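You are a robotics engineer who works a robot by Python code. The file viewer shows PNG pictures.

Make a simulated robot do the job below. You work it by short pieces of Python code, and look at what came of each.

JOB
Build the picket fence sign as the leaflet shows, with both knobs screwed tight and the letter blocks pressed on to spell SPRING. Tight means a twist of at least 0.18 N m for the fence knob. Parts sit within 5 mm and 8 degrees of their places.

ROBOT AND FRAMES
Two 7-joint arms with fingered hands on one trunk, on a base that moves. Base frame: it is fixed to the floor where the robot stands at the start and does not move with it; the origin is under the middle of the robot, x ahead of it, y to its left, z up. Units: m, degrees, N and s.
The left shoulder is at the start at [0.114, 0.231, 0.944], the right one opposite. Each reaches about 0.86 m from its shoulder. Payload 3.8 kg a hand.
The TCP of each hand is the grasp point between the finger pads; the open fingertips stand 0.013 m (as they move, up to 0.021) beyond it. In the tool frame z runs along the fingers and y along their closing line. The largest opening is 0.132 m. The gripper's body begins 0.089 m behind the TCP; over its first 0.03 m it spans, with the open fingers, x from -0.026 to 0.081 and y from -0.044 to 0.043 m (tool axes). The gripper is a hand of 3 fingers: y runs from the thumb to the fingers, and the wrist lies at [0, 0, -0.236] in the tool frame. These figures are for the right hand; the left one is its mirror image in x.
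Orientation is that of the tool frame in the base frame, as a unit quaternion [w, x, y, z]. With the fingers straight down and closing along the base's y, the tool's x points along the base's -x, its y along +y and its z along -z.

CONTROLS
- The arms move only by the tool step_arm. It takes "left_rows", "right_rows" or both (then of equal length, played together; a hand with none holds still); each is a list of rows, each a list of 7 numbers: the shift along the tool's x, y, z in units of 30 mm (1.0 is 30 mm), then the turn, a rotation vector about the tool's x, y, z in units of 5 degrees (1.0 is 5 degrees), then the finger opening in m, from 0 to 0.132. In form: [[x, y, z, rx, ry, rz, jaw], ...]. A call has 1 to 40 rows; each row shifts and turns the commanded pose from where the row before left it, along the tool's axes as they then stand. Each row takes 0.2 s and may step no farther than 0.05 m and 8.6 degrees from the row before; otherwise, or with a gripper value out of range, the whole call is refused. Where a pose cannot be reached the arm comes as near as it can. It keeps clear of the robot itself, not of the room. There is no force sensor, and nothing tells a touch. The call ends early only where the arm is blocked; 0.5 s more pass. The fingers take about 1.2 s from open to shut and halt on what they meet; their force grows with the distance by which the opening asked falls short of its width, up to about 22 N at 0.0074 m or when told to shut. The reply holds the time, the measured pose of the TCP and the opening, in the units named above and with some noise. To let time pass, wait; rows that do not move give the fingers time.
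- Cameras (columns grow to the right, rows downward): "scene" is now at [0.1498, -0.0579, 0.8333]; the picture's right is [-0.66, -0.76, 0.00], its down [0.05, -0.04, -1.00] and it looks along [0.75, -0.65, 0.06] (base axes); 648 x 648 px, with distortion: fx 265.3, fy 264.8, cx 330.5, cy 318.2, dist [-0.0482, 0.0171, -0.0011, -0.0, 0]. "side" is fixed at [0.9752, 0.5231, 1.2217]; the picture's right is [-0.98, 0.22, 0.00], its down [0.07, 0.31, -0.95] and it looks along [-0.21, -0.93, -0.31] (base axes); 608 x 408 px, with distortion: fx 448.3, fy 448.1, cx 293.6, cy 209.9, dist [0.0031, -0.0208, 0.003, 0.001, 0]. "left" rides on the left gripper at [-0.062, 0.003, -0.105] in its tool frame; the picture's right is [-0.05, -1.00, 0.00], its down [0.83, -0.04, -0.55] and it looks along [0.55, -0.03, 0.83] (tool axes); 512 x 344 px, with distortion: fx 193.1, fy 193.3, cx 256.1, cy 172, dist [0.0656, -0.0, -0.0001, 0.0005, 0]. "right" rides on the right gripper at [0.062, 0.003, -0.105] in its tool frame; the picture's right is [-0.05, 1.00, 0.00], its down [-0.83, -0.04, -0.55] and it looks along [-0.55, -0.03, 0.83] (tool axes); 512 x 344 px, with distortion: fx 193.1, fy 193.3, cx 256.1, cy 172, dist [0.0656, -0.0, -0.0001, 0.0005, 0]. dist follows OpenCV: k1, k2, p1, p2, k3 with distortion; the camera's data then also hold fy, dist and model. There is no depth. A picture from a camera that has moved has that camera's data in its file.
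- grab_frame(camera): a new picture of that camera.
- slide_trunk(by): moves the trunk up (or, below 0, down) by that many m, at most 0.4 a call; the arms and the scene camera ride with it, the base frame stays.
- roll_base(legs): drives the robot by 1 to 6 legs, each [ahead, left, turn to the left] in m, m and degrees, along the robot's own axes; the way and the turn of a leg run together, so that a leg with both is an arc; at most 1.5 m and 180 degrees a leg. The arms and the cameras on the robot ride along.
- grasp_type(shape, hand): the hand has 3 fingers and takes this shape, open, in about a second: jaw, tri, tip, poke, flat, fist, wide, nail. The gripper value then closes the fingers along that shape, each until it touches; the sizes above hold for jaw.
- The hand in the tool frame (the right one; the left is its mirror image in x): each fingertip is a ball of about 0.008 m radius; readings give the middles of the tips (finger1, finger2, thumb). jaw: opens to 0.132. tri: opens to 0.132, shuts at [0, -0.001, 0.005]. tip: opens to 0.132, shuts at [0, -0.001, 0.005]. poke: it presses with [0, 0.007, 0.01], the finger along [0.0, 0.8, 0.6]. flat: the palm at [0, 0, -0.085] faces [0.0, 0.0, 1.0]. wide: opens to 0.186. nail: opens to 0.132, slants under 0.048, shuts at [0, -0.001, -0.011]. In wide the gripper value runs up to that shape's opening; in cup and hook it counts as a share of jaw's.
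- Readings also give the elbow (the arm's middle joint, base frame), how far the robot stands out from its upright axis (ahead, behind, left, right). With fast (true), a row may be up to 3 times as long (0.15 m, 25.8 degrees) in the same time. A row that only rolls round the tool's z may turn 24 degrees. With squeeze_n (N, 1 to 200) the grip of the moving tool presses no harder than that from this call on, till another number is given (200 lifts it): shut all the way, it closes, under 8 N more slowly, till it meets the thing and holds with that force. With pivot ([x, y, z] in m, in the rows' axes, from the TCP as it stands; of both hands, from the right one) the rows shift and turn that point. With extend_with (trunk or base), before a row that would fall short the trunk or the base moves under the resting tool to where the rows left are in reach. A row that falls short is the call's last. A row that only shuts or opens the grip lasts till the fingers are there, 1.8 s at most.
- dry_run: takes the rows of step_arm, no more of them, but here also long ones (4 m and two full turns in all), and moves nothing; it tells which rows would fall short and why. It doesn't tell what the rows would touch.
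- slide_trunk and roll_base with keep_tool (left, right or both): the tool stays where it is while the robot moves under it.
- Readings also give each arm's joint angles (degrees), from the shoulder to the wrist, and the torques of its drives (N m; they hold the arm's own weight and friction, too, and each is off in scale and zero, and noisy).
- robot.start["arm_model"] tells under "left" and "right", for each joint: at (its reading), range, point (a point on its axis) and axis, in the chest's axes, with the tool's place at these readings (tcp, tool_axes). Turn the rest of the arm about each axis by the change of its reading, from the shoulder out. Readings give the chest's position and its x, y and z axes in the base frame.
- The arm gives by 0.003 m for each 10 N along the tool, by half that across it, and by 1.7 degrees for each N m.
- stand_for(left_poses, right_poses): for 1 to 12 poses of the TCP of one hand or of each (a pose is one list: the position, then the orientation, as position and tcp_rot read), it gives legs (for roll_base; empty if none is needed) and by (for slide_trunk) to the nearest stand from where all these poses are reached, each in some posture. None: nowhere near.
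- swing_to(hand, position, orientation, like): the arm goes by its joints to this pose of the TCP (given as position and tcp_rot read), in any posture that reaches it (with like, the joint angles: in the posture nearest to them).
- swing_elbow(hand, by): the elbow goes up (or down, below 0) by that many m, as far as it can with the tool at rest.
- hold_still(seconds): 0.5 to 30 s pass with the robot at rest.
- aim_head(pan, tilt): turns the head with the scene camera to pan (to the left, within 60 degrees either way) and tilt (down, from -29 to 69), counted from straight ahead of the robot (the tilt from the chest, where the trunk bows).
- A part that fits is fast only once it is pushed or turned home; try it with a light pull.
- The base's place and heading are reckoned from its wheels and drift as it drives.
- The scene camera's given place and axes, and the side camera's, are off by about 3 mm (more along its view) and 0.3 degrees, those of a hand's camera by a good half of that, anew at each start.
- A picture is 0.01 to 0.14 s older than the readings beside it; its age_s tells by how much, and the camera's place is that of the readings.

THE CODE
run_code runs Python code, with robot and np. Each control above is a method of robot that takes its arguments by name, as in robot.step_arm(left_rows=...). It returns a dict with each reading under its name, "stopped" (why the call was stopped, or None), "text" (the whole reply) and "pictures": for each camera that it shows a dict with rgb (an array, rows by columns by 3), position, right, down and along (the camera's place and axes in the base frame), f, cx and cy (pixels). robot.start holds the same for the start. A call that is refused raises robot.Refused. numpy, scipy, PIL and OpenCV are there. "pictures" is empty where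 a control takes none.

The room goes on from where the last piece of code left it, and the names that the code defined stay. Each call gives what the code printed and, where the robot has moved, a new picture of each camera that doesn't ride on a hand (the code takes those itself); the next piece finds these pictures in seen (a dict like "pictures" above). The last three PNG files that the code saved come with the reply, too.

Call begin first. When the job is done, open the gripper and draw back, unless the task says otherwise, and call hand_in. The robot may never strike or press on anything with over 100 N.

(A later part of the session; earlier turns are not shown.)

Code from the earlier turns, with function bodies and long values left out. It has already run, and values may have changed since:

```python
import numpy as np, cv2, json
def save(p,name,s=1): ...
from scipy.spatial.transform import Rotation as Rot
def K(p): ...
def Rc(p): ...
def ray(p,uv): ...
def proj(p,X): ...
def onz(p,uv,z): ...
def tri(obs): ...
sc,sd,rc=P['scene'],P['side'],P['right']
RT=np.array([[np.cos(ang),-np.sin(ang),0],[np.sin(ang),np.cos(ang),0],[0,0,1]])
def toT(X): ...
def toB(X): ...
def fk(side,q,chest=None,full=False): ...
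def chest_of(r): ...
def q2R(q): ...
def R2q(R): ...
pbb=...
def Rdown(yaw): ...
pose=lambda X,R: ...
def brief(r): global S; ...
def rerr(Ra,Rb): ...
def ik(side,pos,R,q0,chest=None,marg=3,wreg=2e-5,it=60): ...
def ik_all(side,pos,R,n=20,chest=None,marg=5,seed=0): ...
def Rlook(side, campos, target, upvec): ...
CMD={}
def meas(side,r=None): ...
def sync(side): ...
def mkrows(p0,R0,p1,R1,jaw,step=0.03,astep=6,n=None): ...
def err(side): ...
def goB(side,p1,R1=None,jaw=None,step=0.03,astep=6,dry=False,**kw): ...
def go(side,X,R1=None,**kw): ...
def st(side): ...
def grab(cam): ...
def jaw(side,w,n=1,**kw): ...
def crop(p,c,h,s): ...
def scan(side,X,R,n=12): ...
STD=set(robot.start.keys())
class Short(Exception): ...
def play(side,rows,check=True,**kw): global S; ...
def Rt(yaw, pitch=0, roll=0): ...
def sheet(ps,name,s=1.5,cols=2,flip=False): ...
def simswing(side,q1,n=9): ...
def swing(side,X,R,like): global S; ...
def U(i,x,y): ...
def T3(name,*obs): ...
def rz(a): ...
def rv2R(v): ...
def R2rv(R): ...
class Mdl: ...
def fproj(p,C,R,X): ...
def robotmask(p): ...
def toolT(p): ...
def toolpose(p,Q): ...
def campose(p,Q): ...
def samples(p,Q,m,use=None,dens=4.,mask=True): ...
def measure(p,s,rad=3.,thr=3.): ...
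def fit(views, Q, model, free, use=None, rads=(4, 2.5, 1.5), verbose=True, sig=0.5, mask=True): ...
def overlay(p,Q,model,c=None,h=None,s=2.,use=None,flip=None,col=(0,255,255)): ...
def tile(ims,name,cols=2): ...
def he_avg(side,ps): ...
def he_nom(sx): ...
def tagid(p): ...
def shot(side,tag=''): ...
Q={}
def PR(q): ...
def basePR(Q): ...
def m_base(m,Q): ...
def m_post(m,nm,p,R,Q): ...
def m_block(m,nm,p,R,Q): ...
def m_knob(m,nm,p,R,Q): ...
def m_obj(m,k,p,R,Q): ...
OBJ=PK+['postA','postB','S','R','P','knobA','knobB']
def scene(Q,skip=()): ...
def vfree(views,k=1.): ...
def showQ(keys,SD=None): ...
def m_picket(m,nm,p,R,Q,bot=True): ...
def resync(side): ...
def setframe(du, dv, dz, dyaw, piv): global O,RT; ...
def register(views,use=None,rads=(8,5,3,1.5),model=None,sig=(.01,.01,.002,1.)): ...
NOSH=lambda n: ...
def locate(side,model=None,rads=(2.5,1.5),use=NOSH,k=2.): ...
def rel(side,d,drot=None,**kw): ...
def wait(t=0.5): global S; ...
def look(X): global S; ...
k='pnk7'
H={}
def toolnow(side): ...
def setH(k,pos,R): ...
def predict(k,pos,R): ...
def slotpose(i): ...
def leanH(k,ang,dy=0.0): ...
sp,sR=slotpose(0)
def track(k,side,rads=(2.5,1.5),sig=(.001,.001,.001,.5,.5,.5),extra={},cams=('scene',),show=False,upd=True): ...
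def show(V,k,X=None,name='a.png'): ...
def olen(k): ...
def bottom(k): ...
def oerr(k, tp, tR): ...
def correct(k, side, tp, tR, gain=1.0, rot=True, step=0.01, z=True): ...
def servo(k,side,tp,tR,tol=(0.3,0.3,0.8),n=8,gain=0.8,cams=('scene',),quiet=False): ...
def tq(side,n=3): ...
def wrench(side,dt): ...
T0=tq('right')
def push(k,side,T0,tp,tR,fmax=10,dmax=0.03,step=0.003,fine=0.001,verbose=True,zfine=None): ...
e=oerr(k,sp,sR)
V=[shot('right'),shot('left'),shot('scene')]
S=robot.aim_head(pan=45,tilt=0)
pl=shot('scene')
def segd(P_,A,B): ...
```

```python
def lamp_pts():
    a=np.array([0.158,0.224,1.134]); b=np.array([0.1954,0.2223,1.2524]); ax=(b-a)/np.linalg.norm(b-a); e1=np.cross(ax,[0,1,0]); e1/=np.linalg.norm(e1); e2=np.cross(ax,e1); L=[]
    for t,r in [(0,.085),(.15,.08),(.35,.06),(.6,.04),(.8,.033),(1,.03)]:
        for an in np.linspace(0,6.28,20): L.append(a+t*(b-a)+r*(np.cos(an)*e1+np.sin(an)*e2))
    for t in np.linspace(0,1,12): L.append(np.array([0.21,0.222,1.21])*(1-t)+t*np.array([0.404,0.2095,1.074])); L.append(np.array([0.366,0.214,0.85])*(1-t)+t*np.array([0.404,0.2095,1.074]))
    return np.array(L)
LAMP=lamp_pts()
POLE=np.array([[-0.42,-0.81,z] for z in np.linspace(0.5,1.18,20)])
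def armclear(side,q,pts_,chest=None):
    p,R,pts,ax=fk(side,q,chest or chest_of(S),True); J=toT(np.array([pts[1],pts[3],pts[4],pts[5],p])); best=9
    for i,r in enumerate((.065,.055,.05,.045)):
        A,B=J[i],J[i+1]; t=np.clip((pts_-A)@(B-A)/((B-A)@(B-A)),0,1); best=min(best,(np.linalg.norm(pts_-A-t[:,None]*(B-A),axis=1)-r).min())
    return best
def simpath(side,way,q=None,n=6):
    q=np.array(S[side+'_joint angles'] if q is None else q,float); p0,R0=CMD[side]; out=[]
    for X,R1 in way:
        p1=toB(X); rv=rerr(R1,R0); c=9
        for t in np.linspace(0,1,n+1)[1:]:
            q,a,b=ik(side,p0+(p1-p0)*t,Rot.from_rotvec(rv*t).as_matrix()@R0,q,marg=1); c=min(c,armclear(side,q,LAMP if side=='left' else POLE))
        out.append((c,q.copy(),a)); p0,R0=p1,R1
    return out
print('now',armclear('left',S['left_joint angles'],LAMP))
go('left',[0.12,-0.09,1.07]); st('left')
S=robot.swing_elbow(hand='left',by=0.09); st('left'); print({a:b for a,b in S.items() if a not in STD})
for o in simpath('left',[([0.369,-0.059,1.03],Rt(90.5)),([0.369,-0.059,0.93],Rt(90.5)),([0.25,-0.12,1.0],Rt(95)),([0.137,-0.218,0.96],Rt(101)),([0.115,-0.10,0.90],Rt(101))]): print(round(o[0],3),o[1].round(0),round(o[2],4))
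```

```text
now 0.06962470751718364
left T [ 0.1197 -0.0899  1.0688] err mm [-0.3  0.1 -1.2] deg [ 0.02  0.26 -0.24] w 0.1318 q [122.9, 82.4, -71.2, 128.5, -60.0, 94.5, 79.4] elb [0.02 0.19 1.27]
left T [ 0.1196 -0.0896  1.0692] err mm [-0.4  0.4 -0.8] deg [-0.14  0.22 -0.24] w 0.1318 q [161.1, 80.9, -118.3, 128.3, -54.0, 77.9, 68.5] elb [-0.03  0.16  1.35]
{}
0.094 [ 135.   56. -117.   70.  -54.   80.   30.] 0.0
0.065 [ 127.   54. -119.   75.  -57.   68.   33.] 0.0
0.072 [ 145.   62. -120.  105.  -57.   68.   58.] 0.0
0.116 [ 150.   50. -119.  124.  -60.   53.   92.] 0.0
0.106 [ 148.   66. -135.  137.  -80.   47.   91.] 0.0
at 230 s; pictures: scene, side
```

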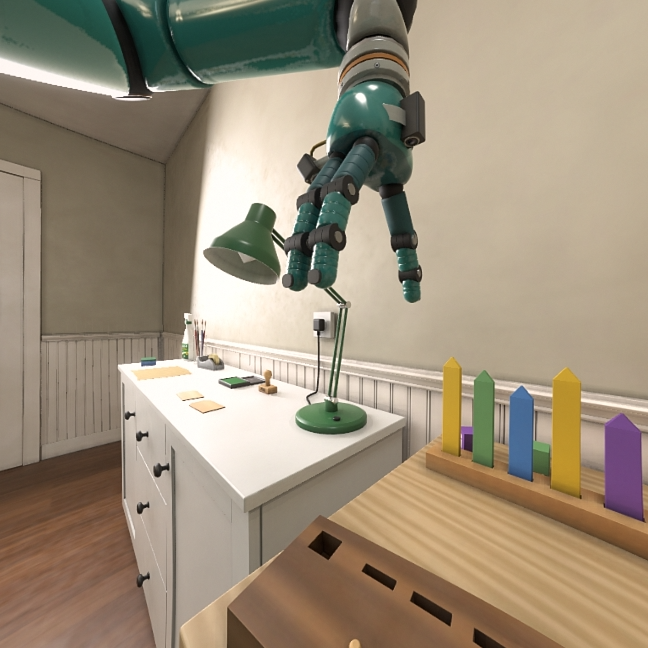

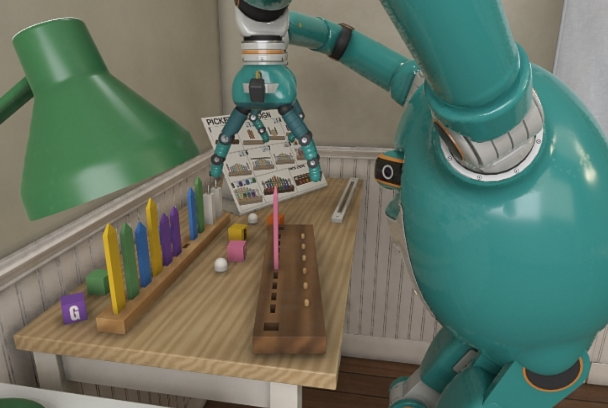

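```python
_play=play
def play(side,rows,check=True,**kw):
    r=_play(side,rows,check,**kw)
    c=armclear(side,S[side+'_joint angles'],LAMP if side=='left' else POLE)
    if c<0.05: print('  clearance %.3f'%c)
    if c<0.025: raise Short('near obstacle')
    return r
ZT=1.025
def goleg(side,X,R=None,L=0.12,**kw):
    p0,R0=CMD[side]; p1=toB(X); R=R0 if R is None else R; n=max(1,int(np.ceil(np.linalg.norm(p1-p0)/L))); rv=rerr(R,R0)
    for t in np.arange(1,n+1)/n: goB(side,p0+(p1-p0)*t,Rot.from_rotvec(rv*t).as_matrix()@R0,**kw)
def pick_picket(k,side,yaw):
    G=Q[k][:3]-[0,0,0.05]; Rg=Rt(yaw+0.5)
    goleg(side,[G[0],G[1],ZT],Rg,jaw=0.04)
    go(side,G,step=0.015); wait()
    for i in range(3):
        pos,R,p=locate(side); e=(pos-G)*1000; print(' grasp err',e.round(1))
        if np.abs(e[:2]).max()<0.8: break
        if np.abs(e).max()>6: raise Short('grasp err')
        rel(side,-e*[1,1,0]/1000*0.9); wait()
    setH(k,pos,R); leanH(k,3,0.001)
    jaw(side,0.0); print(' width',S[side+'_gripper_width'])
    rel(side,[0,0,0.03],step=0.006); go(side,[G[0],G[1],ZT],step=0.02)
def hover_picket(k,side,yaw,i):
    sp,sR=slotpose(i); Rp=Rt(yaw+Q['base'][3])
    predict(k,*toolnow(side)); 
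    goleg(side,[sp[0],sp[1],ZT],Rp); look(sp+[0,0,0.04])
    predict(k,*toolnow(side)); correct(k,side,sp+[0,0,0.025],sR,step=0.015); wait(); st(side)
    V,SD=track(k,side,rads=(7,4,2,1.5),sig=(.002,.002,.002,2,2,2),show=True); e=oerr(k,sp,sR); print(' hover',e[0].round(1),e[1].round(2),'H',(H[k][0]*1000).round(1))
    return V,sp,sR
go('right',[0.18,-0.60,1.06])
k='yel1'; pick_picket(k,'left',90); st('left')
V,sp,sR=hover_picket(k,'left',90,1)
show(V,k,sp+[0,0,0.06])
```

```text
grasp err [-0.  -0.4  1. ]
 width 0.0053
left T [ 0.3691 -0.0578  1.0245] err mm [ 0.2  1.  -0.5] deg [ 0.13 -0.22 -0.04] w 0.0057 q [131.3, 57.7, -107.9, 70.6, -59.9, 83.6, 32.7] elb [0.1  0.08 1.28]
left T [ 0.1382 -0.2182  0.9821] err mm [-0.8  0.2  0.2] deg [ 0.22 -0.34  0.17] w 0.0052 q [145.0, 54.7, -108.8, 121.5, -58.6, 63.9, 91.3] elb [0.08 0.05 1.34]
fit n [60, 94] mad [0.26, 0.12]
 hover [-1.7  0.7 26.8] [0.21 0.53 0.3 ] H [ -1.3   2.8 -50.9]
at 249 s; pictures: scene, side, a.png
```

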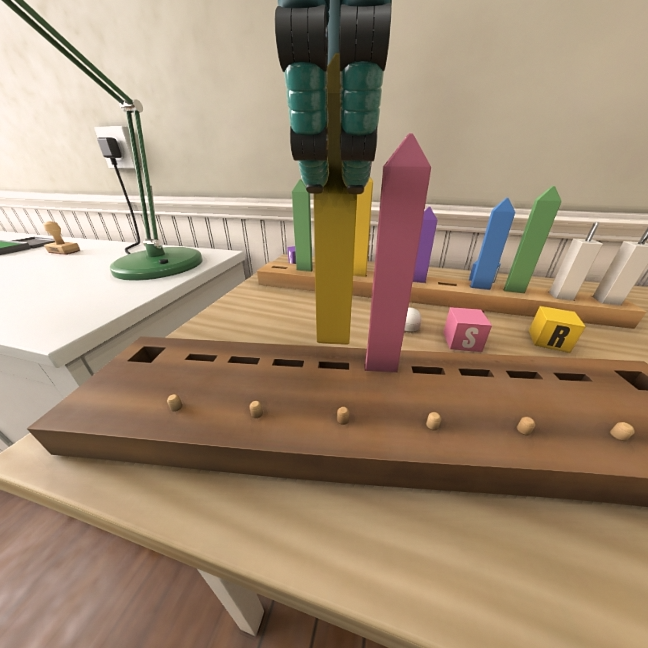

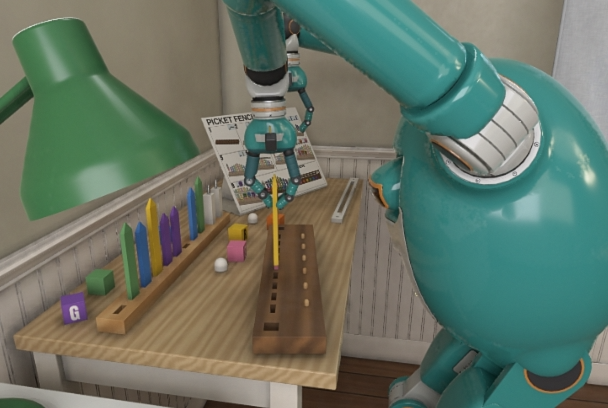

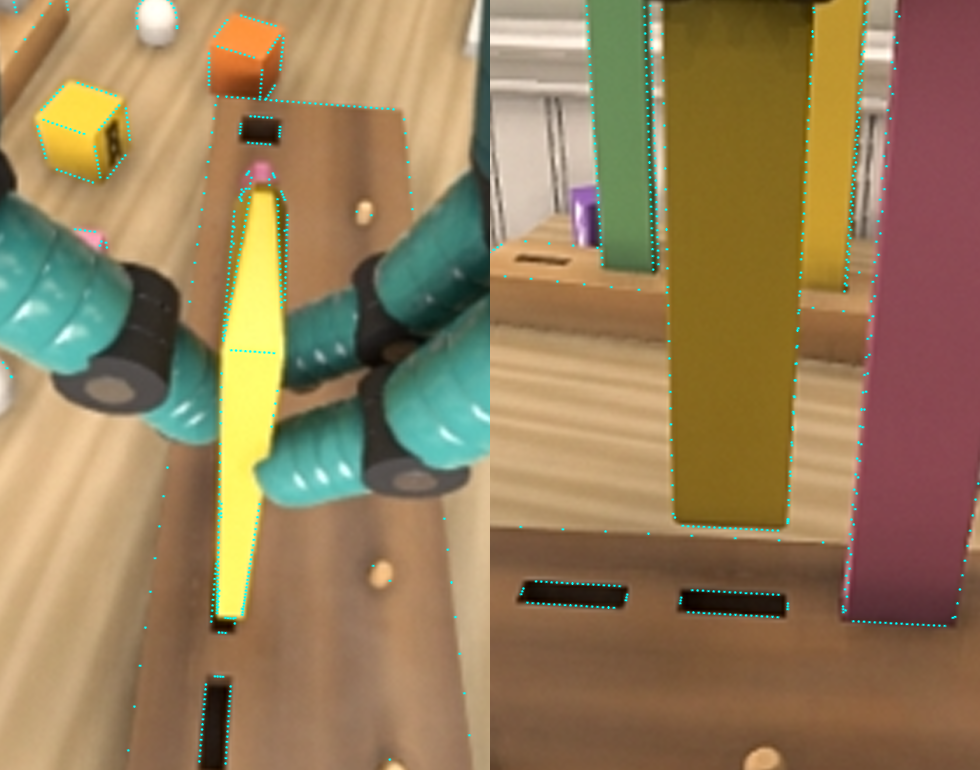

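```python
def force(side,T0,n=2): return wrench(side,tq(side,n)-T0)
def insert(k,side,sp,sR,depth=0.0215,tol=(0.35,0.35,0.9),fmax=10,rtol=0.5,h=0.0025):
    e=oerr(k,sp,sR)
    correct(k,side,sp+[0,0,0.006],sR,rot=np.abs(e[1]).max()>rtol,step=0.008); wait()
    for attempt in range(4):
        ok,V=servo(k,side,sp+[0,0,h],sR,tol=tol,quiet=True); e=oerr(k,sp,sR); print(' aligned',ok,e[0].round(2),e[1].round(2))
        T0=tq(side,3); d=e[0][2]/1000
        rel(side,[0,0,-d-0.0015],step=0.001); f=force(side,T0)
        if -f[0][2]<2.5: rel(side,[0,0,-0.0025],step=0.001); f=force(side,T0)
        if -f[0][2]<2.5: break
        print(' blocked',f[0].round(1)); rel(side,[0,0,0.005],step=0.002); wait()
    else: raise Short('not in')
    f=push(k,side,T0,sp,sR,fmax=fmax,dmax=depth+0.004,step=0.004,fine=0.0015,verbose=False,zfine=-(depth*1000-4.5))
    V,SD=track(k,side); e=oerr(k,sp,sR); print(' home',e[0].round(2),e[1].round(2),'F',f[0].round(1))
    return V,e,f,T0
def release_picket(k,side,sp,sR,e,f):
    if abs(e[0][2]+21.5)>2.2: raise Short('depth?')
    lean=np.radians(e[1]); L=olen(k)-0.055
    rel(side,sR@[-lean[1]*L,lean[0]*L,0]*0.8+[0,0,max(0,-f[0][2])*0.0003],step=0.002)
    jaw(side,0.04); p=toolnow(side)[0]; go(side,[p[0],p[1],ZT],step=0.015)
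    Q[k]=np.r_[sp+[0,0,olen(k)-0.0215],0,0,Q['base'][3]]
def check(ks,cams=('right','left','scene')):
    V=[shot(c) for c in cams]
    fit(V,Q,scene,vfree(V,2),use=NOSH,rads=(3,1.5),verbose=False)
    b0=Q['base'].copy()
    fit(V,Q,scene,{'base':[.002,.002,0,.5,0,0],**vfree(V,2)},use=lambda n:NOSH(n) and (n in('base','slot','hole','pego','rack') or (n in OBJ and n not in PLACED)),rads=(2,1.5),verbose=False); db=Q['base']-b0
    print(' base shift mm',(db[:2]*1000).round(2),'deg',db[3].round(2))
    if np.abs(db[:2]).max()<0.0005 and abs(db[3])<0.12: Q['base']=b0
    for k in ks:
        fit(V,Q,scene,{k:[.001]*3+[1,1,1]},use=lambda n:n==k,rads=(3,1.5),verbose=False); e=oerr(k,*PLACED[k]()); print(' ',k,e[0].round(1),e[1].round(2))
    return V
PLACED={'pnk7':lambda:slotpose(0)}
V,e,f,T0=insert(k,'left',sp,sR)
release_picket(k,'left',sp,sR,e,f); PLACED[k]=lambda:slotpose(1)
goleg('left',[0.22,-0.15,ZT+0.02]); wait()
V=check(['pnk7','yel1'])
```

```text
aligned False [ 0.55 -0.29  1.82] [-0.37  1.14  0.24]
 home [ -0.31   0.54 -21.75] [ 0.24  1.34 -0.03] F [ -1.6   0.4 -10.1]
 base shift mm [ 0.06 -0.03] deg -0.02
  pnk7 [ -1.7   0.3 -21.6] [ 0.29  0.44 -1.76]
  yel1 [ -0.5   0.2 -21.7] [ 0.13  0.07 -0.01]
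at 278 s; pictures: scene, side
```

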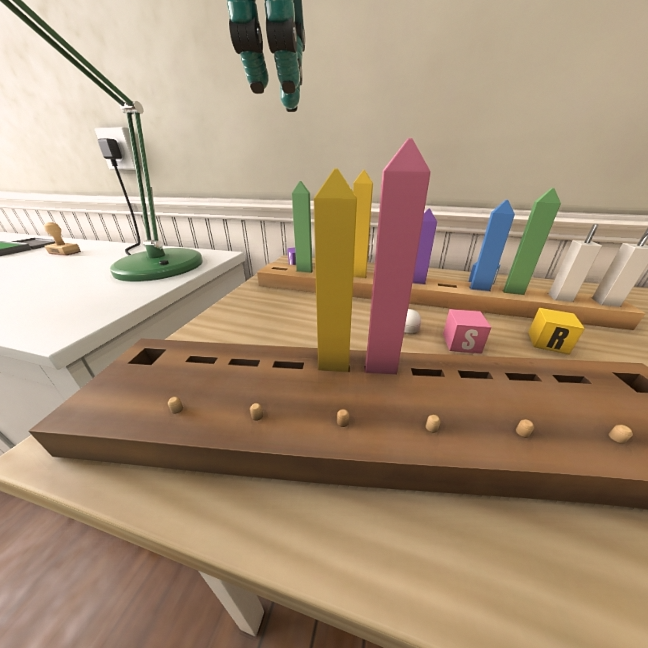

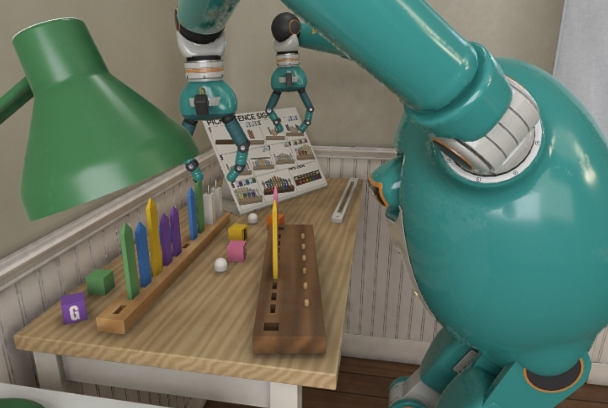

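```python
def nominal(k,i): sp,sR=slotpose(i); Q[k]=np.r_[sp+[0,0,olen(k)-0.0215],0,0,Q['base'][3]]; PLACED[k]=lambda:slotpose(i)
nominal('pnk7',0); nominal('yel1',1)
goleg('left',[0.24,-0.17,1.05],Rt(5),astep=8); goleg('left',[0.26,-0.19,1.05],Rt(-89),astep=8); st('left')
k='yel4'; pick_picket(k,'left',-90); st('left')
V,sp,sR=hover_picket(k,'left',-90,-1)
show(V,k,sp+[0,0,0.06])
```

```text
left T [ 0.2603 -0.1884  1.0496] err mm [ 0.3  1.6 -0.4] deg [-0.    0.   -0.03] w 0.0402 q [125.3, 55.6, -81.8, 95.1, -68.3, 92.0, -113.2] elb [0.11 0.07 1.27]
 grasp err [ 0.8  1.1 -0.2]
 grasp err [-0.1  1.1  0.1]
 grasp err [ 0.3 -0.5 -0.1]
 width 0.0044
left T [ 0.3703 -0.1969  1.0274] err mm [ 0.6 -0.1  2.4] deg [ 0.29 -0.19  0.21] w 0.004 q [121.7, 41.1, -83.2, 62.9, -73.8, 94.0, -132.2] elb [ 0.14 -0.    1.23]
left T [ 0.1509 -0.2962  0.9816] err mm [-1.   1.3  0.8] deg [-0.09  0.   -0.03] w 0.0037 q [127.4, 42.2, -84.6, 113.3, -73.9, 79.6, -74.5] elb [ 0.14 -0.    1.26]
fit n [87, 111] mad [0.27, 0.15]
 hover [ 2.1 -0.1 26.5] [-1.39 -0.8   3.  ] H [  2.6   2.2 -50.9]
at 299 s; pictures: scene, side, a.png
```

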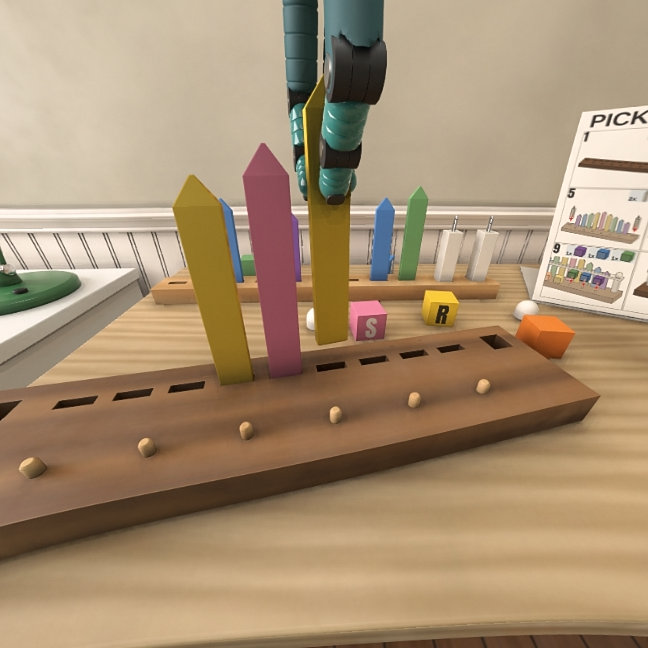

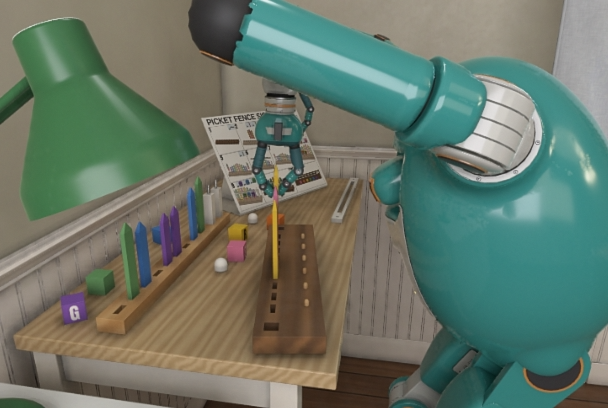

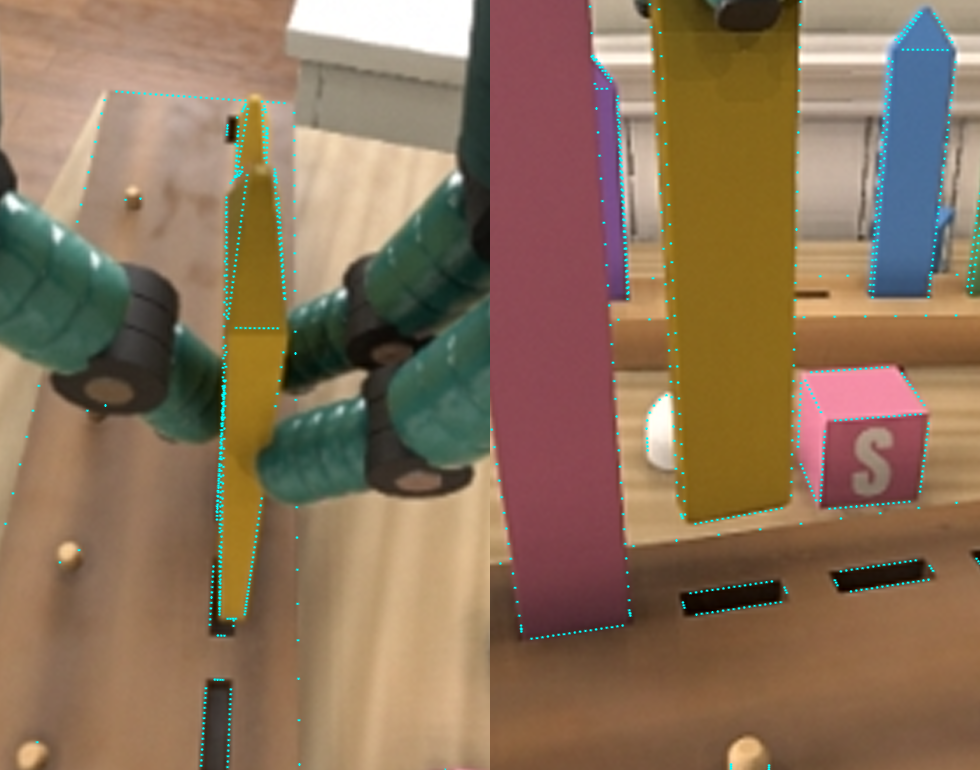

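```python
for i in range(2):
    V,SD=track(k,'left',rads=(3,2,1.2),sig=(.002,.002,.002,2,2,2),show=True); e=oerr(k,sp,sR); print(' hover',e[0].round(1),e[1].round(2),'H',(H[k][0]*1000).round(1),SD[k])
print(S['left_fingertips'])
tile([overlay(V[1],Q,scene,bottom(k)+[0,0,0.025],(30,45),8),overlay(V[1],Q,scene,Q[k][:3]-[0,0,0.04],(30,70),5),overlay(V[0],Q,scene,Q[k][:3]-[0,0,0.015],(25,45),8)],'a.png',3)
```

```text
fit n [85, 108] mad [0.26, 0.16]
 hover [ 2.  -0.1 26.6] [-1.41 -0.87  3.1 ] H [  2.8   2.2 -51.2] [0.0001 0.0001 0.0001 0.051  0.05   0.25  ]
fit n [83, 107] mad [0.28, 0.16]
 hover [ 2.  -0.1 26.7] [-1.41 -0.86  3.08] H [  2.8   2.2 -51.2] [0.0001 0.0001 0.0001 0.0516 0.05   0.2515]
[[-0.0117, 0.0112, 0.0039], [0.0119, 0.0091, 0.0052], [0.0001, -0.0089, 0.0037]]
at 299 s; pictures: a.png
```

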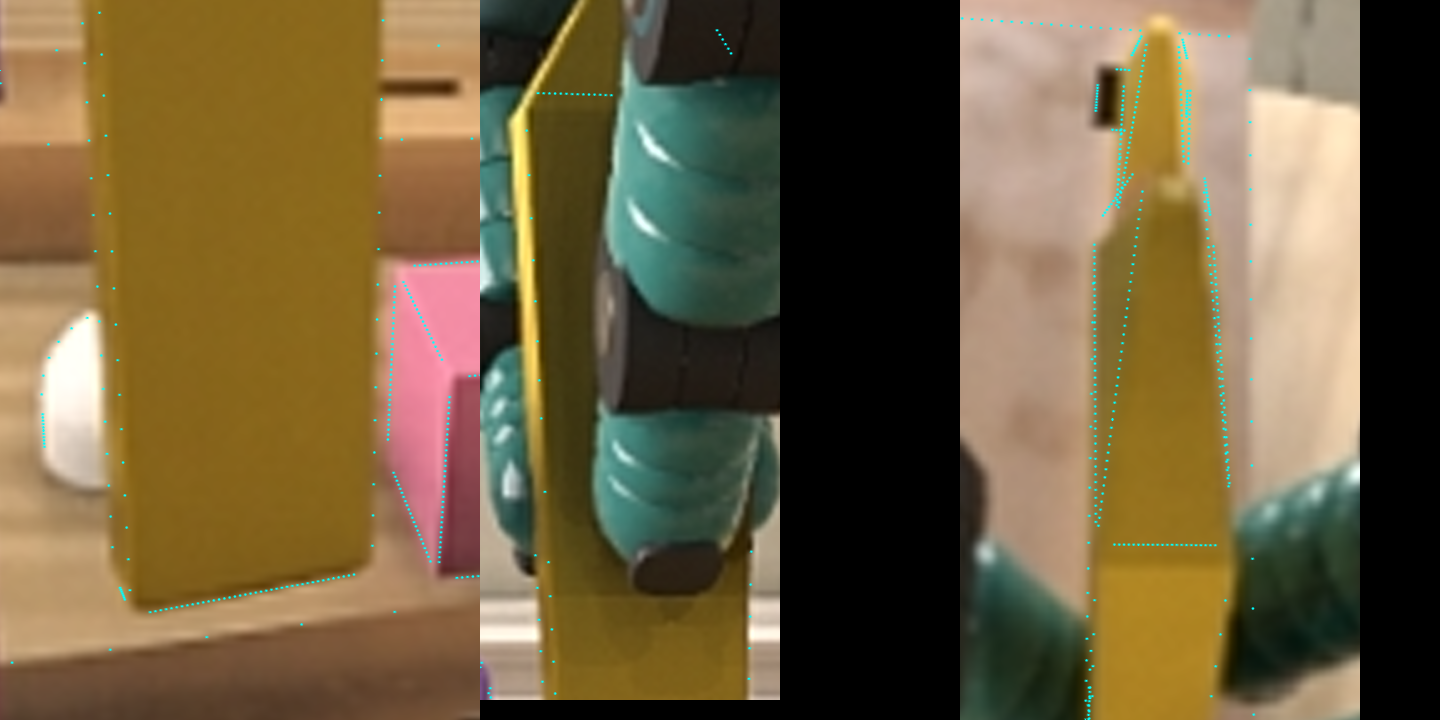

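```python
Q['pd']=np.array([0.013,0.004,0.0168,0.0008,0.001])
correct(k,'left',sp+[0,0,0.015],sR); wait(); V,SD=track(k,'left'); print(oerr(k,sp,sR))
V,e,f,T0=insert(k,'left',sp,sR,tol=(0.45,0.45,1.0))
release_picket(k,'left',sp,sR,e,f); nominal(k,-1)
goleg('left',[0.22,-0.2,ZT+0.02]); wait()
V=check(['pnk7','yel1','yel4']); nominal('pnk7',0); nominal('yel1',1); nominal('yel4',-1)
```

```text
(array([ 0.4019, -0.6185, 15.4404]), array([ 0.0907,  0.1403, -0.1732]))
 aligned True [-0.2  -0.2   3.24] [-0.2  -0.06  0.09]
 home [  0.46  -0.15 -21.39] [ 0.08 -0.39  0.42] F [ -0.2   0.2 -11.4]
 base shift mm [ 0.19 -0.11] deg -0.03
  pnk7 [ -1.    0.  -21.4] [ 0.19  0.22 -0.33]
  yel1 [ -0.6  -0.1 -21.7] [ 0.11 -0.15  4.14]
  yel4 [ -0.1  -0.1 -21.5] [0.07 0.17 0.26]
at 326 s; pictures: scene, side
```

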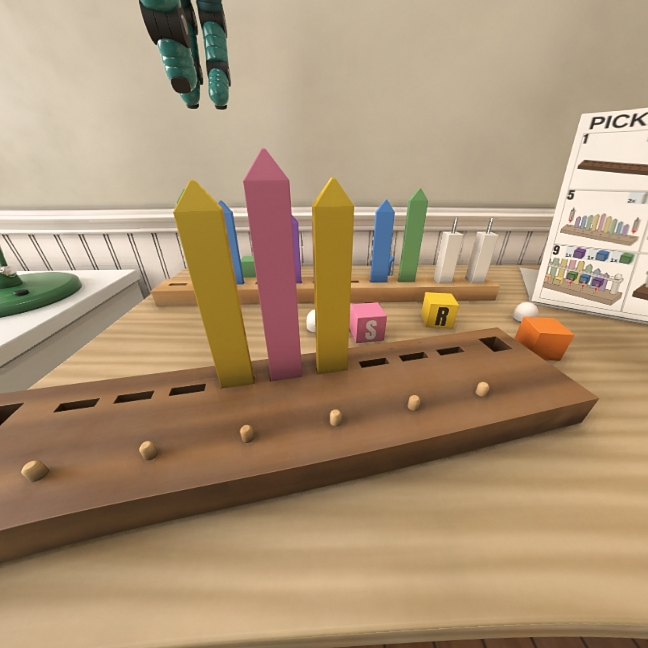

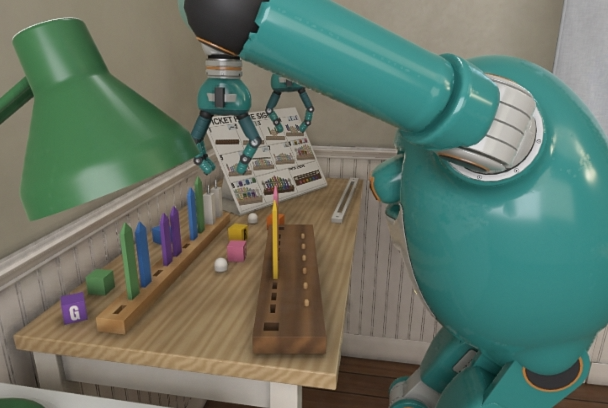

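```python
def elbow_up(side,z=1.33):
    global S
    d=z-S[side+'_elbow'][2]
    if d>0.015: S=robot.swing_elbow(hand=side,by=float(d))
def pick_picket(k,side,yaw):
    G=Q[k][:3]-[0,0,0.05]; Rg=Rt(yaw+0.5)
    goleg(side,[G[0],G[1],ZT],Rg,jaw=0.04)
    if side=='left': elbow_up(side,1.29)
    go(side,G,step=0.015); wait()
    for i in range(4):
        pos,R,p=locate(side); e=(pos-G)*1000; print(' grasp err',e.round(1))
        if np.abs(e[:2]).max()<0.7 or i==3: break
        if np.abs(e).max()>6: raise Short('grasp err')
        rel(side,-e*[1,1,0]/1000*0.8); wait()
    setH(k,pos,R); leanH(k,3,0.0005)
    jaw(side,0.0); print(' width',S[side+'_gripper_width'],S[side+'_fingertips'])
    rel(side,[0,0,0.03],step=0.006); go(side,[G[0],G[1],ZT],step=0.02)
def hover_picket(k,side,yaw,i):
    sp,sR=slotpose(i); Rp=Rt(yaw+Q['base'][3])
    goleg(side,[sp[0],sp[1],ZT],Rp); look(sp+[0,0,0.04])
    if side=='left': elbow_up(side,1.33)
    predict(k,*toolnow(side)); correct(k,side,sp+[0,0,0.025],sR,step=0.015); wait(); st(side)
    V,SD=track(k,side,rads=(7,4,2,1.5),sig=(.002,.002,.002,2,2,2),show=True); e=oerr(k,sp,sR); print(' hover',e[0].round(1),e[1].round(2),'H',(H[k][0]*1000).round(1))
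    if np.abs(e[1]).max()>4 or np.abs(e[0]-[0,0,25]).max()>6: show(V,k,sp+[0,0,0.06]); raise Short('odd hover')
    if np.abs(e[1]).max()>0.6:
        correct(k,side,sp+[0,0,0.015],sR); wait(); V,SD=track(k,side,rads=(3,1.5)); e=oerr(k,sp,sR); print(' hover2',e[0].round(1),e[1].round(2))
    return V,sp,sR
def do_picket(k,side,yaw,i):
    pick_picket(k,side,yaw)
    V,sp,sR=hover_picket(k,side,yaw,i)
    V,e,f,T0=insert(k,side,sp,sR,tol=(0.45,0.45,1.0),rtol=0.9)
    release_picket(k,side,sp,sR,e,f); nominal(k,i)
goleg('left',[0.24,-0.19,1.05],Rt(0),astep=8); goleg('left',[0.26,-0.15,1.05],Rt(90),astep=8); elbow_up('left'); st('left')
do_picket('grn2','left',90,2)
goleg('left',[0.22,-0.13,ZT+0.02]); wait(); V=check(['grn2']); nominal('grn2',2)
```

```text
left T [ 0.2607 -0.1495  1.0506] err mm [0.7 0.5 0.6] deg [-0.25  0.03  0.14] w 0.0397 q [140.7, 61.0, -105.6, 97.9, -58.1, 80.0, 56.2] elb [0.08 0.08 1.32]
 grasp err [ 1.3 -0.3  0.6]
 grasp err [0.4 0.7 0.8]
 width 0.0032 [[-0.0125, 0.0087, 0.0047], [0.013, 0.0079, 0.0046], [0.0007, -0.0107, 0.0042]]
left T [ 0.1318 -0.1775  0.9665] err mm [ 0.6  0.6 -0.2] deg [-0.28 -0.42  0.12] w 0.0038 q [142.8, 61.8, -111.5, 127.2, -63.7, 62.5, 89.7] elb [0.07 0.09 1.33]
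fit n [79, 100] mad [0.08, 0.3]
 hover [ 3.2  1.7 26.3] [ 0.9  -0.02  3.55] H [  1.5   0.9 -51.3]
 hover2 [-1.3  0.6 15.5] [0.34 0.33 0.07]
 aligned True [-0.17  0.11  2.43] [-0.26  0.5   0.24]
 home [  0.32  -0.38 -20.52] [0.15 0.61 0.42] F [ -1.7   1.8 -13.2]
 base shift mm [ 0.05 -0.3 ] deg 0.0
  grn2 [ -0.8  -1.2 -21.3] [-0.07  0.28  3.2 ]
at 374 s; pictures: scene, side
```

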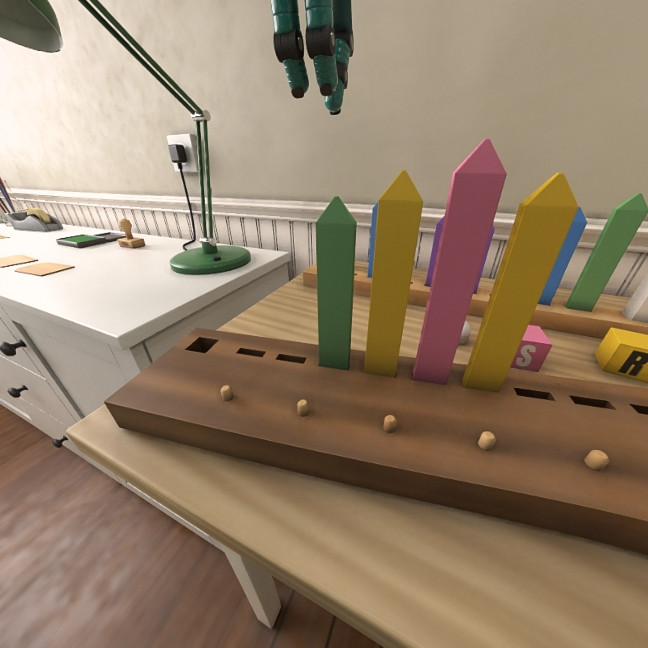

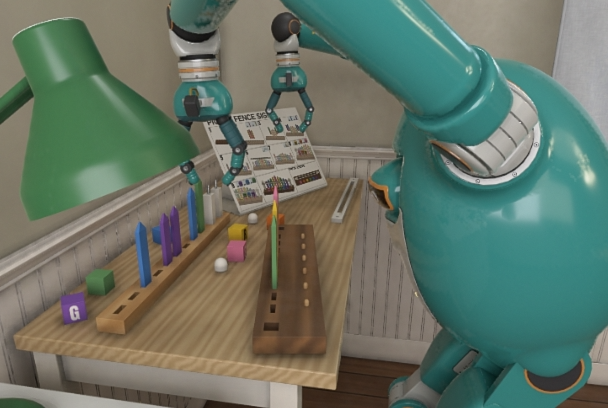

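```python
do_picket('grn9','right',90,-2)
goleg('right',[0.22,-0.48,ZT+0.02]); wait(); V=check(['grn9']); nominal('grn9',-2)
```

```text
grasp err [ 0.6  0.8 -0. ]
 grasp err [ 0.6  0.8 -0.9]
 grasp err [-0.3  0.4 -0.9]
 width 0.0063 [[0.012, 0.0068, 0.0037], [-0.0128, 0.0072, 0.0056], [0.0002, -0.0125, 0.0029]]
right T [ 0.1616 -0.3355  0.9638] err mm [ 0.8 -0.1 -1.2] deg [ 0.03 -0.08  0.24] w 0.0058 q [115.2, 50.7, -78.4, 115.1, -74.8, 86.1, 75.9] elb [ 0.14 -0.63  1.22]
fit n [74, 90] mad [0.24, 0.2]
 hover [ 3.2  0.8 24.7] [ 0.41  0.47 -1.79] H [  0.6  -0.1 -51. ]
 hover2 [-0.4  1.8 16.8] [ 0.4   0.16 -0.2 ]
 aligned True [0.12 0.27 3.33] [0.42 0.07 0.14]
 blocked [-0.2  0.9 -3.8]
 aligned True [ 0.38 -0.44  1.97] [-0.03 -0.44  1.89]
 blocked [-0.1 -0.1 -4.2]
 aligned True [-0.24  0.34  2.24] [-0.1  -0.27  3.76]
 blocked [-0.2 -0.3 -4.1]
 aligned True [-0.39  0.05  2.66] [ 0.34 -1.03  4.68]
 blocked [ 0.3  0.4 -6.5]
Traceback (most recent call last):
  File "code44", line 2, in <module>
    do_picket('grn9','right',90,-2)
    ~~~~~~~~~^^^^^^^^^^^^^^^^^^^^^^
  File "code43", line 32, in do_picket
    V,e,f,T0=insert(k,side,sp,sR,tol=(0.45,0.45,1.0),rtol=0.9)
             ~~~~~~^^^^^^^^^^^^^^^^^^^^^^^^^^^^^^^^^^^^^^^^^^^
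  File "code39", line 13, in insert
    else: raise Short('not in')
          ^^^^^^^^^^^^^^^^^^^^^
Short: not in
at 424 s; pictures: scene, side
```

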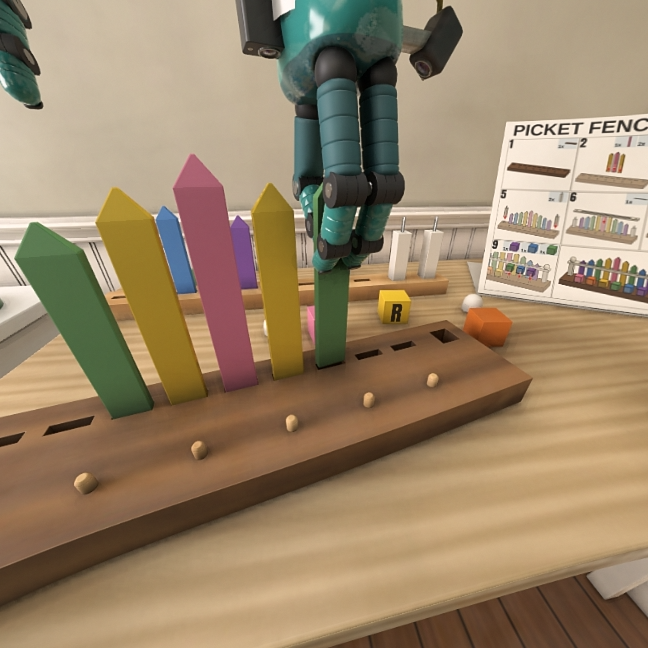

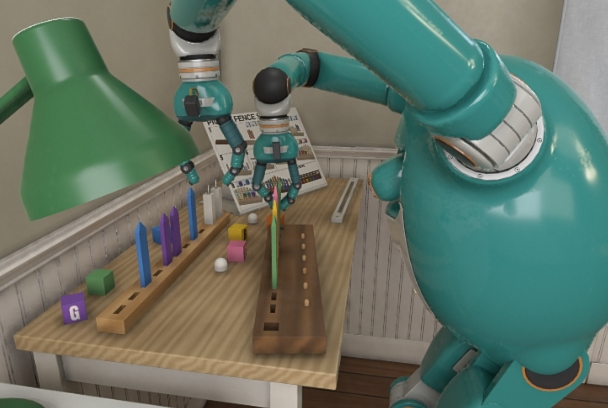

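```python
k='grn9'; sp,sR=slotpose(-2)
rel('right',[0,0,0.010]); wait()
V,SD=track(k,'right',rads=(3,2,1.2),sig=(.002,.002,.002,2,2,3),show=True); e=oerr(k,sp,sR); print(e[0].round(1),e[1].round(2),'H',(H[k][0]*1000).round(1),SD[k],S['right_fingertips'],S['right_gripper_width'])
print('hand',R2rv(toolnow('right')[1]@(RT.T@Rt(100.9)).T))
tile([overlay(V[1],Q,scene,bottom(k)+[0,0,0.025],(30,55),7),overlay(V[1],Q,None,bottom(k)+[0,0,0.025],(30,55),7),overlay(V[0],Q,scene,(256,165),(30,77),5),overlay(V[0],Q,None,(256,165),(30,77),5)],'a.png',4)
```

```text
fit n [50, 90] mad [0.29, 0.12]
[ 0.4  0.4 14. ] [ 0.21 -1.62  4.53] H [  0.4   2.3 -55.7] [0.0001 0.0002 0.0003 0.0943 0.09   0.4073] [[0.0123, 0.0081, 0.005], [-0.0124, 0.0064, 0.0049], [-0.0001, -0.011, 0.003]] 0.0057
hand [-1.2823  2.4777  4.4352]
at 425 s; pictures: scene, side, a.png
```

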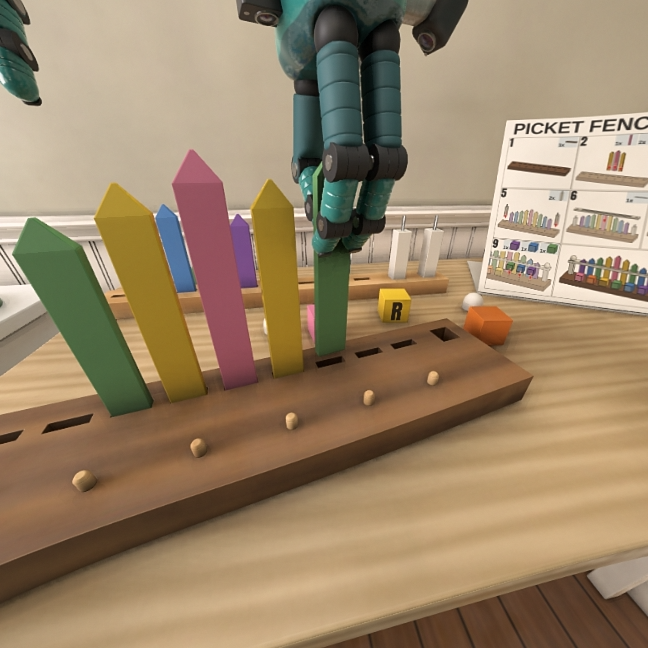

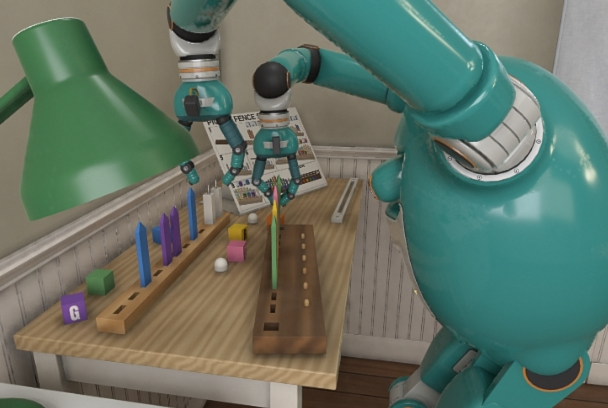

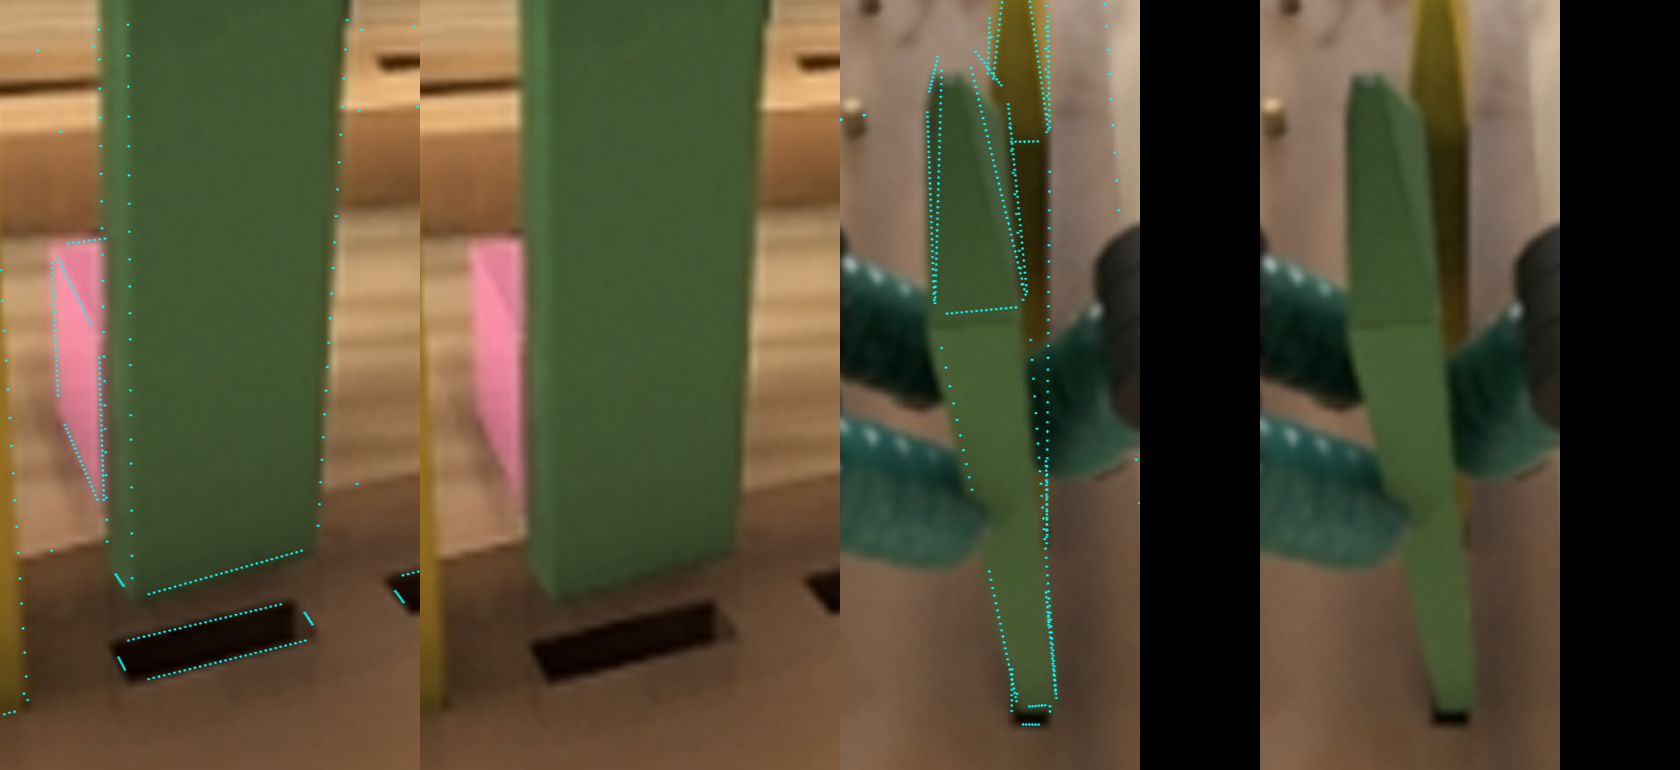

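```python
_samples=samples
def samples(p,Q,m,use=None,dens=4.,mask=True): return _samples(p,Q,m,use,min(dens,DENS[0]),mask)
DENS=[4.]
def track(k,side,rads=(2.5,1.5),sig=(.001,.001,.001,.7,.7,1.5),extra={},cams=('scene',),show=False,upd=True):
    V=[shot(side)]+[shot(c) for c in cams]
    predict(k,*toolpose(V[0],Q))
    fit(V,Q,scene,vfree(V,2),use=lambda n:n[:len(k)]!=k and NOSH(n),rads=(3,1.5),verbose=False)
    predict(k,*toolpose(V[0],Q)); DENS[0]=2.
    try: SD=fit(V,Q,scene,{k:list(sig),**extra},use=lambda n:n==k or n==k+'_sh',rads=rads,verbose=show)
    finally: DENS[0]=4.
    if upd: setH(k,*toolpose(V[0],Q))
    return V,SD
correct(k,'right',sp+[0,0,0.015],sR); wait()
for i in range(2):
    V,SD=track(k,'right',rads=(5,3,1.5),sig=(.002,.002,.002,2,2,3),show=True); e=oerr(k,sp,sR); print(e[0].round(1),e[1].round(2),'H',(H[k][0]*1000).round(1),SD[k],S['right_fingertips'],S['right_gripper_width'])
tile([overlay(V[1],Q,scene,bottom(k)+[0,0,0.025],(30,55),7),overlay(V[0],Q,scene,(256,165),(30,77),5)],'a.png',2)
```

```text
fit n [226, 97] mad [0.38, 0.2]
[ 0.2 -0.2 14.5] [-0.48 -0.37 -1.21] H [ -0.1   2.8 -55.1] [0.0001 0.0002 0.0002 0.0989 0.0466 0.1727] [[0.0123, 0.0081, 0.005], [-0.0124, 0.0064, 0.0049], [-0.0001, -0.011, 0.003]] 0.0057
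fit n [228, 97] mad [0.36, 0.21]
[ 0.3 -0.1 14.3] [-0.37 -0.42 -1.36] H [  0.1   2.9 -54.9] [0.0001 0.0002 0.0002 0.1102 0.0471 0.1733] [[0.0123, 0.0081, 0.005], [-0.0124, 0.0064, 0.0049], [-0.0001, -0.011, 0.003]] 0.0057
at 426 s; pictures: scene, side, a.png
```

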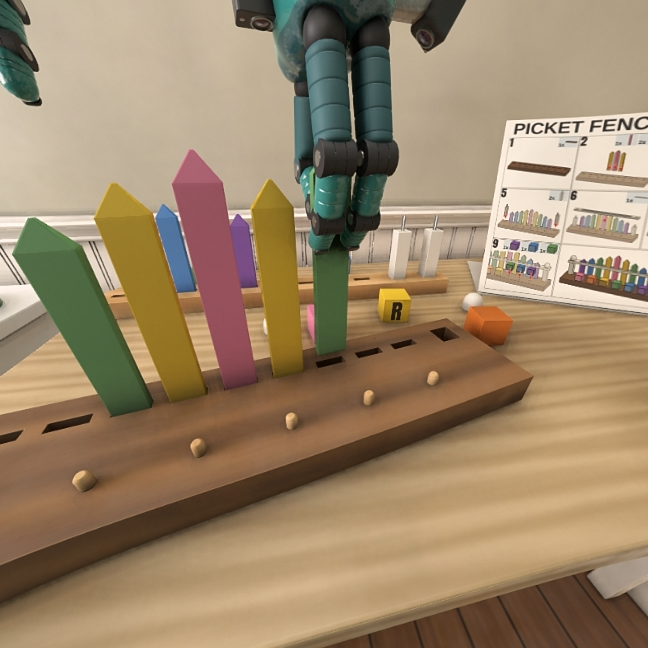

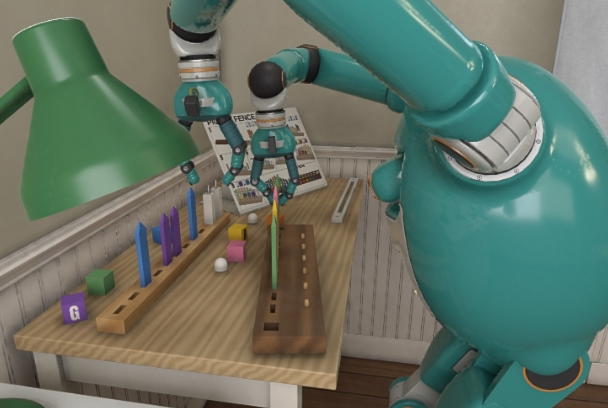

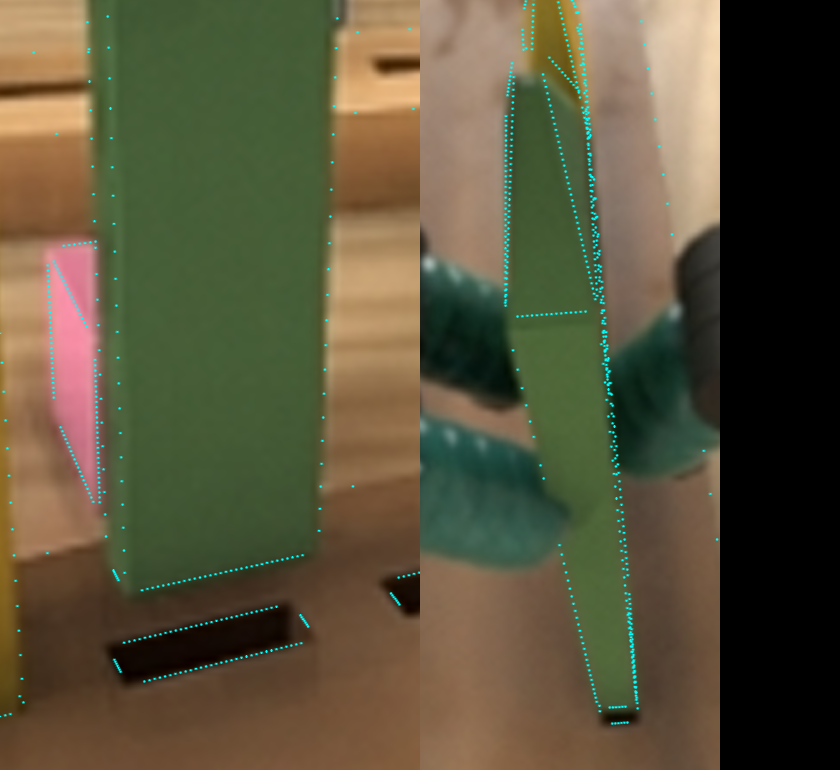

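```python
rel('right',[0,0,0],drot=[0,0,0.7]); wait(); V,SD=track(k,'right')
V,e,f,T0=insert(k,'right',sp,sR,tol=(0.45,0.45,1.0),rtol=2)
release_picket(k,'right',sp,sR,e,f); nominal(k,-2)
goleg('right',[0.22,-0.48,ZT+0.02]); wait(); V=check(['grn9']); nominal('grn9',-2)
```

```text
aligned True [ 0.15 -0.05  2.76] [-0.29 -0.53  0.6 ]
 home [ -0.02   0.2  -20.5 ] [ 0.   -0.15 -0.44] F [ -1.1   0.2 -11.7]
 base shift mm [ 0.17 -0.1 ] deg -0.04
  grn9 [ -0.4  -0.1 -21.7] [0.05 0.06 0.09]
at 450 s; pictures: scene, side
```

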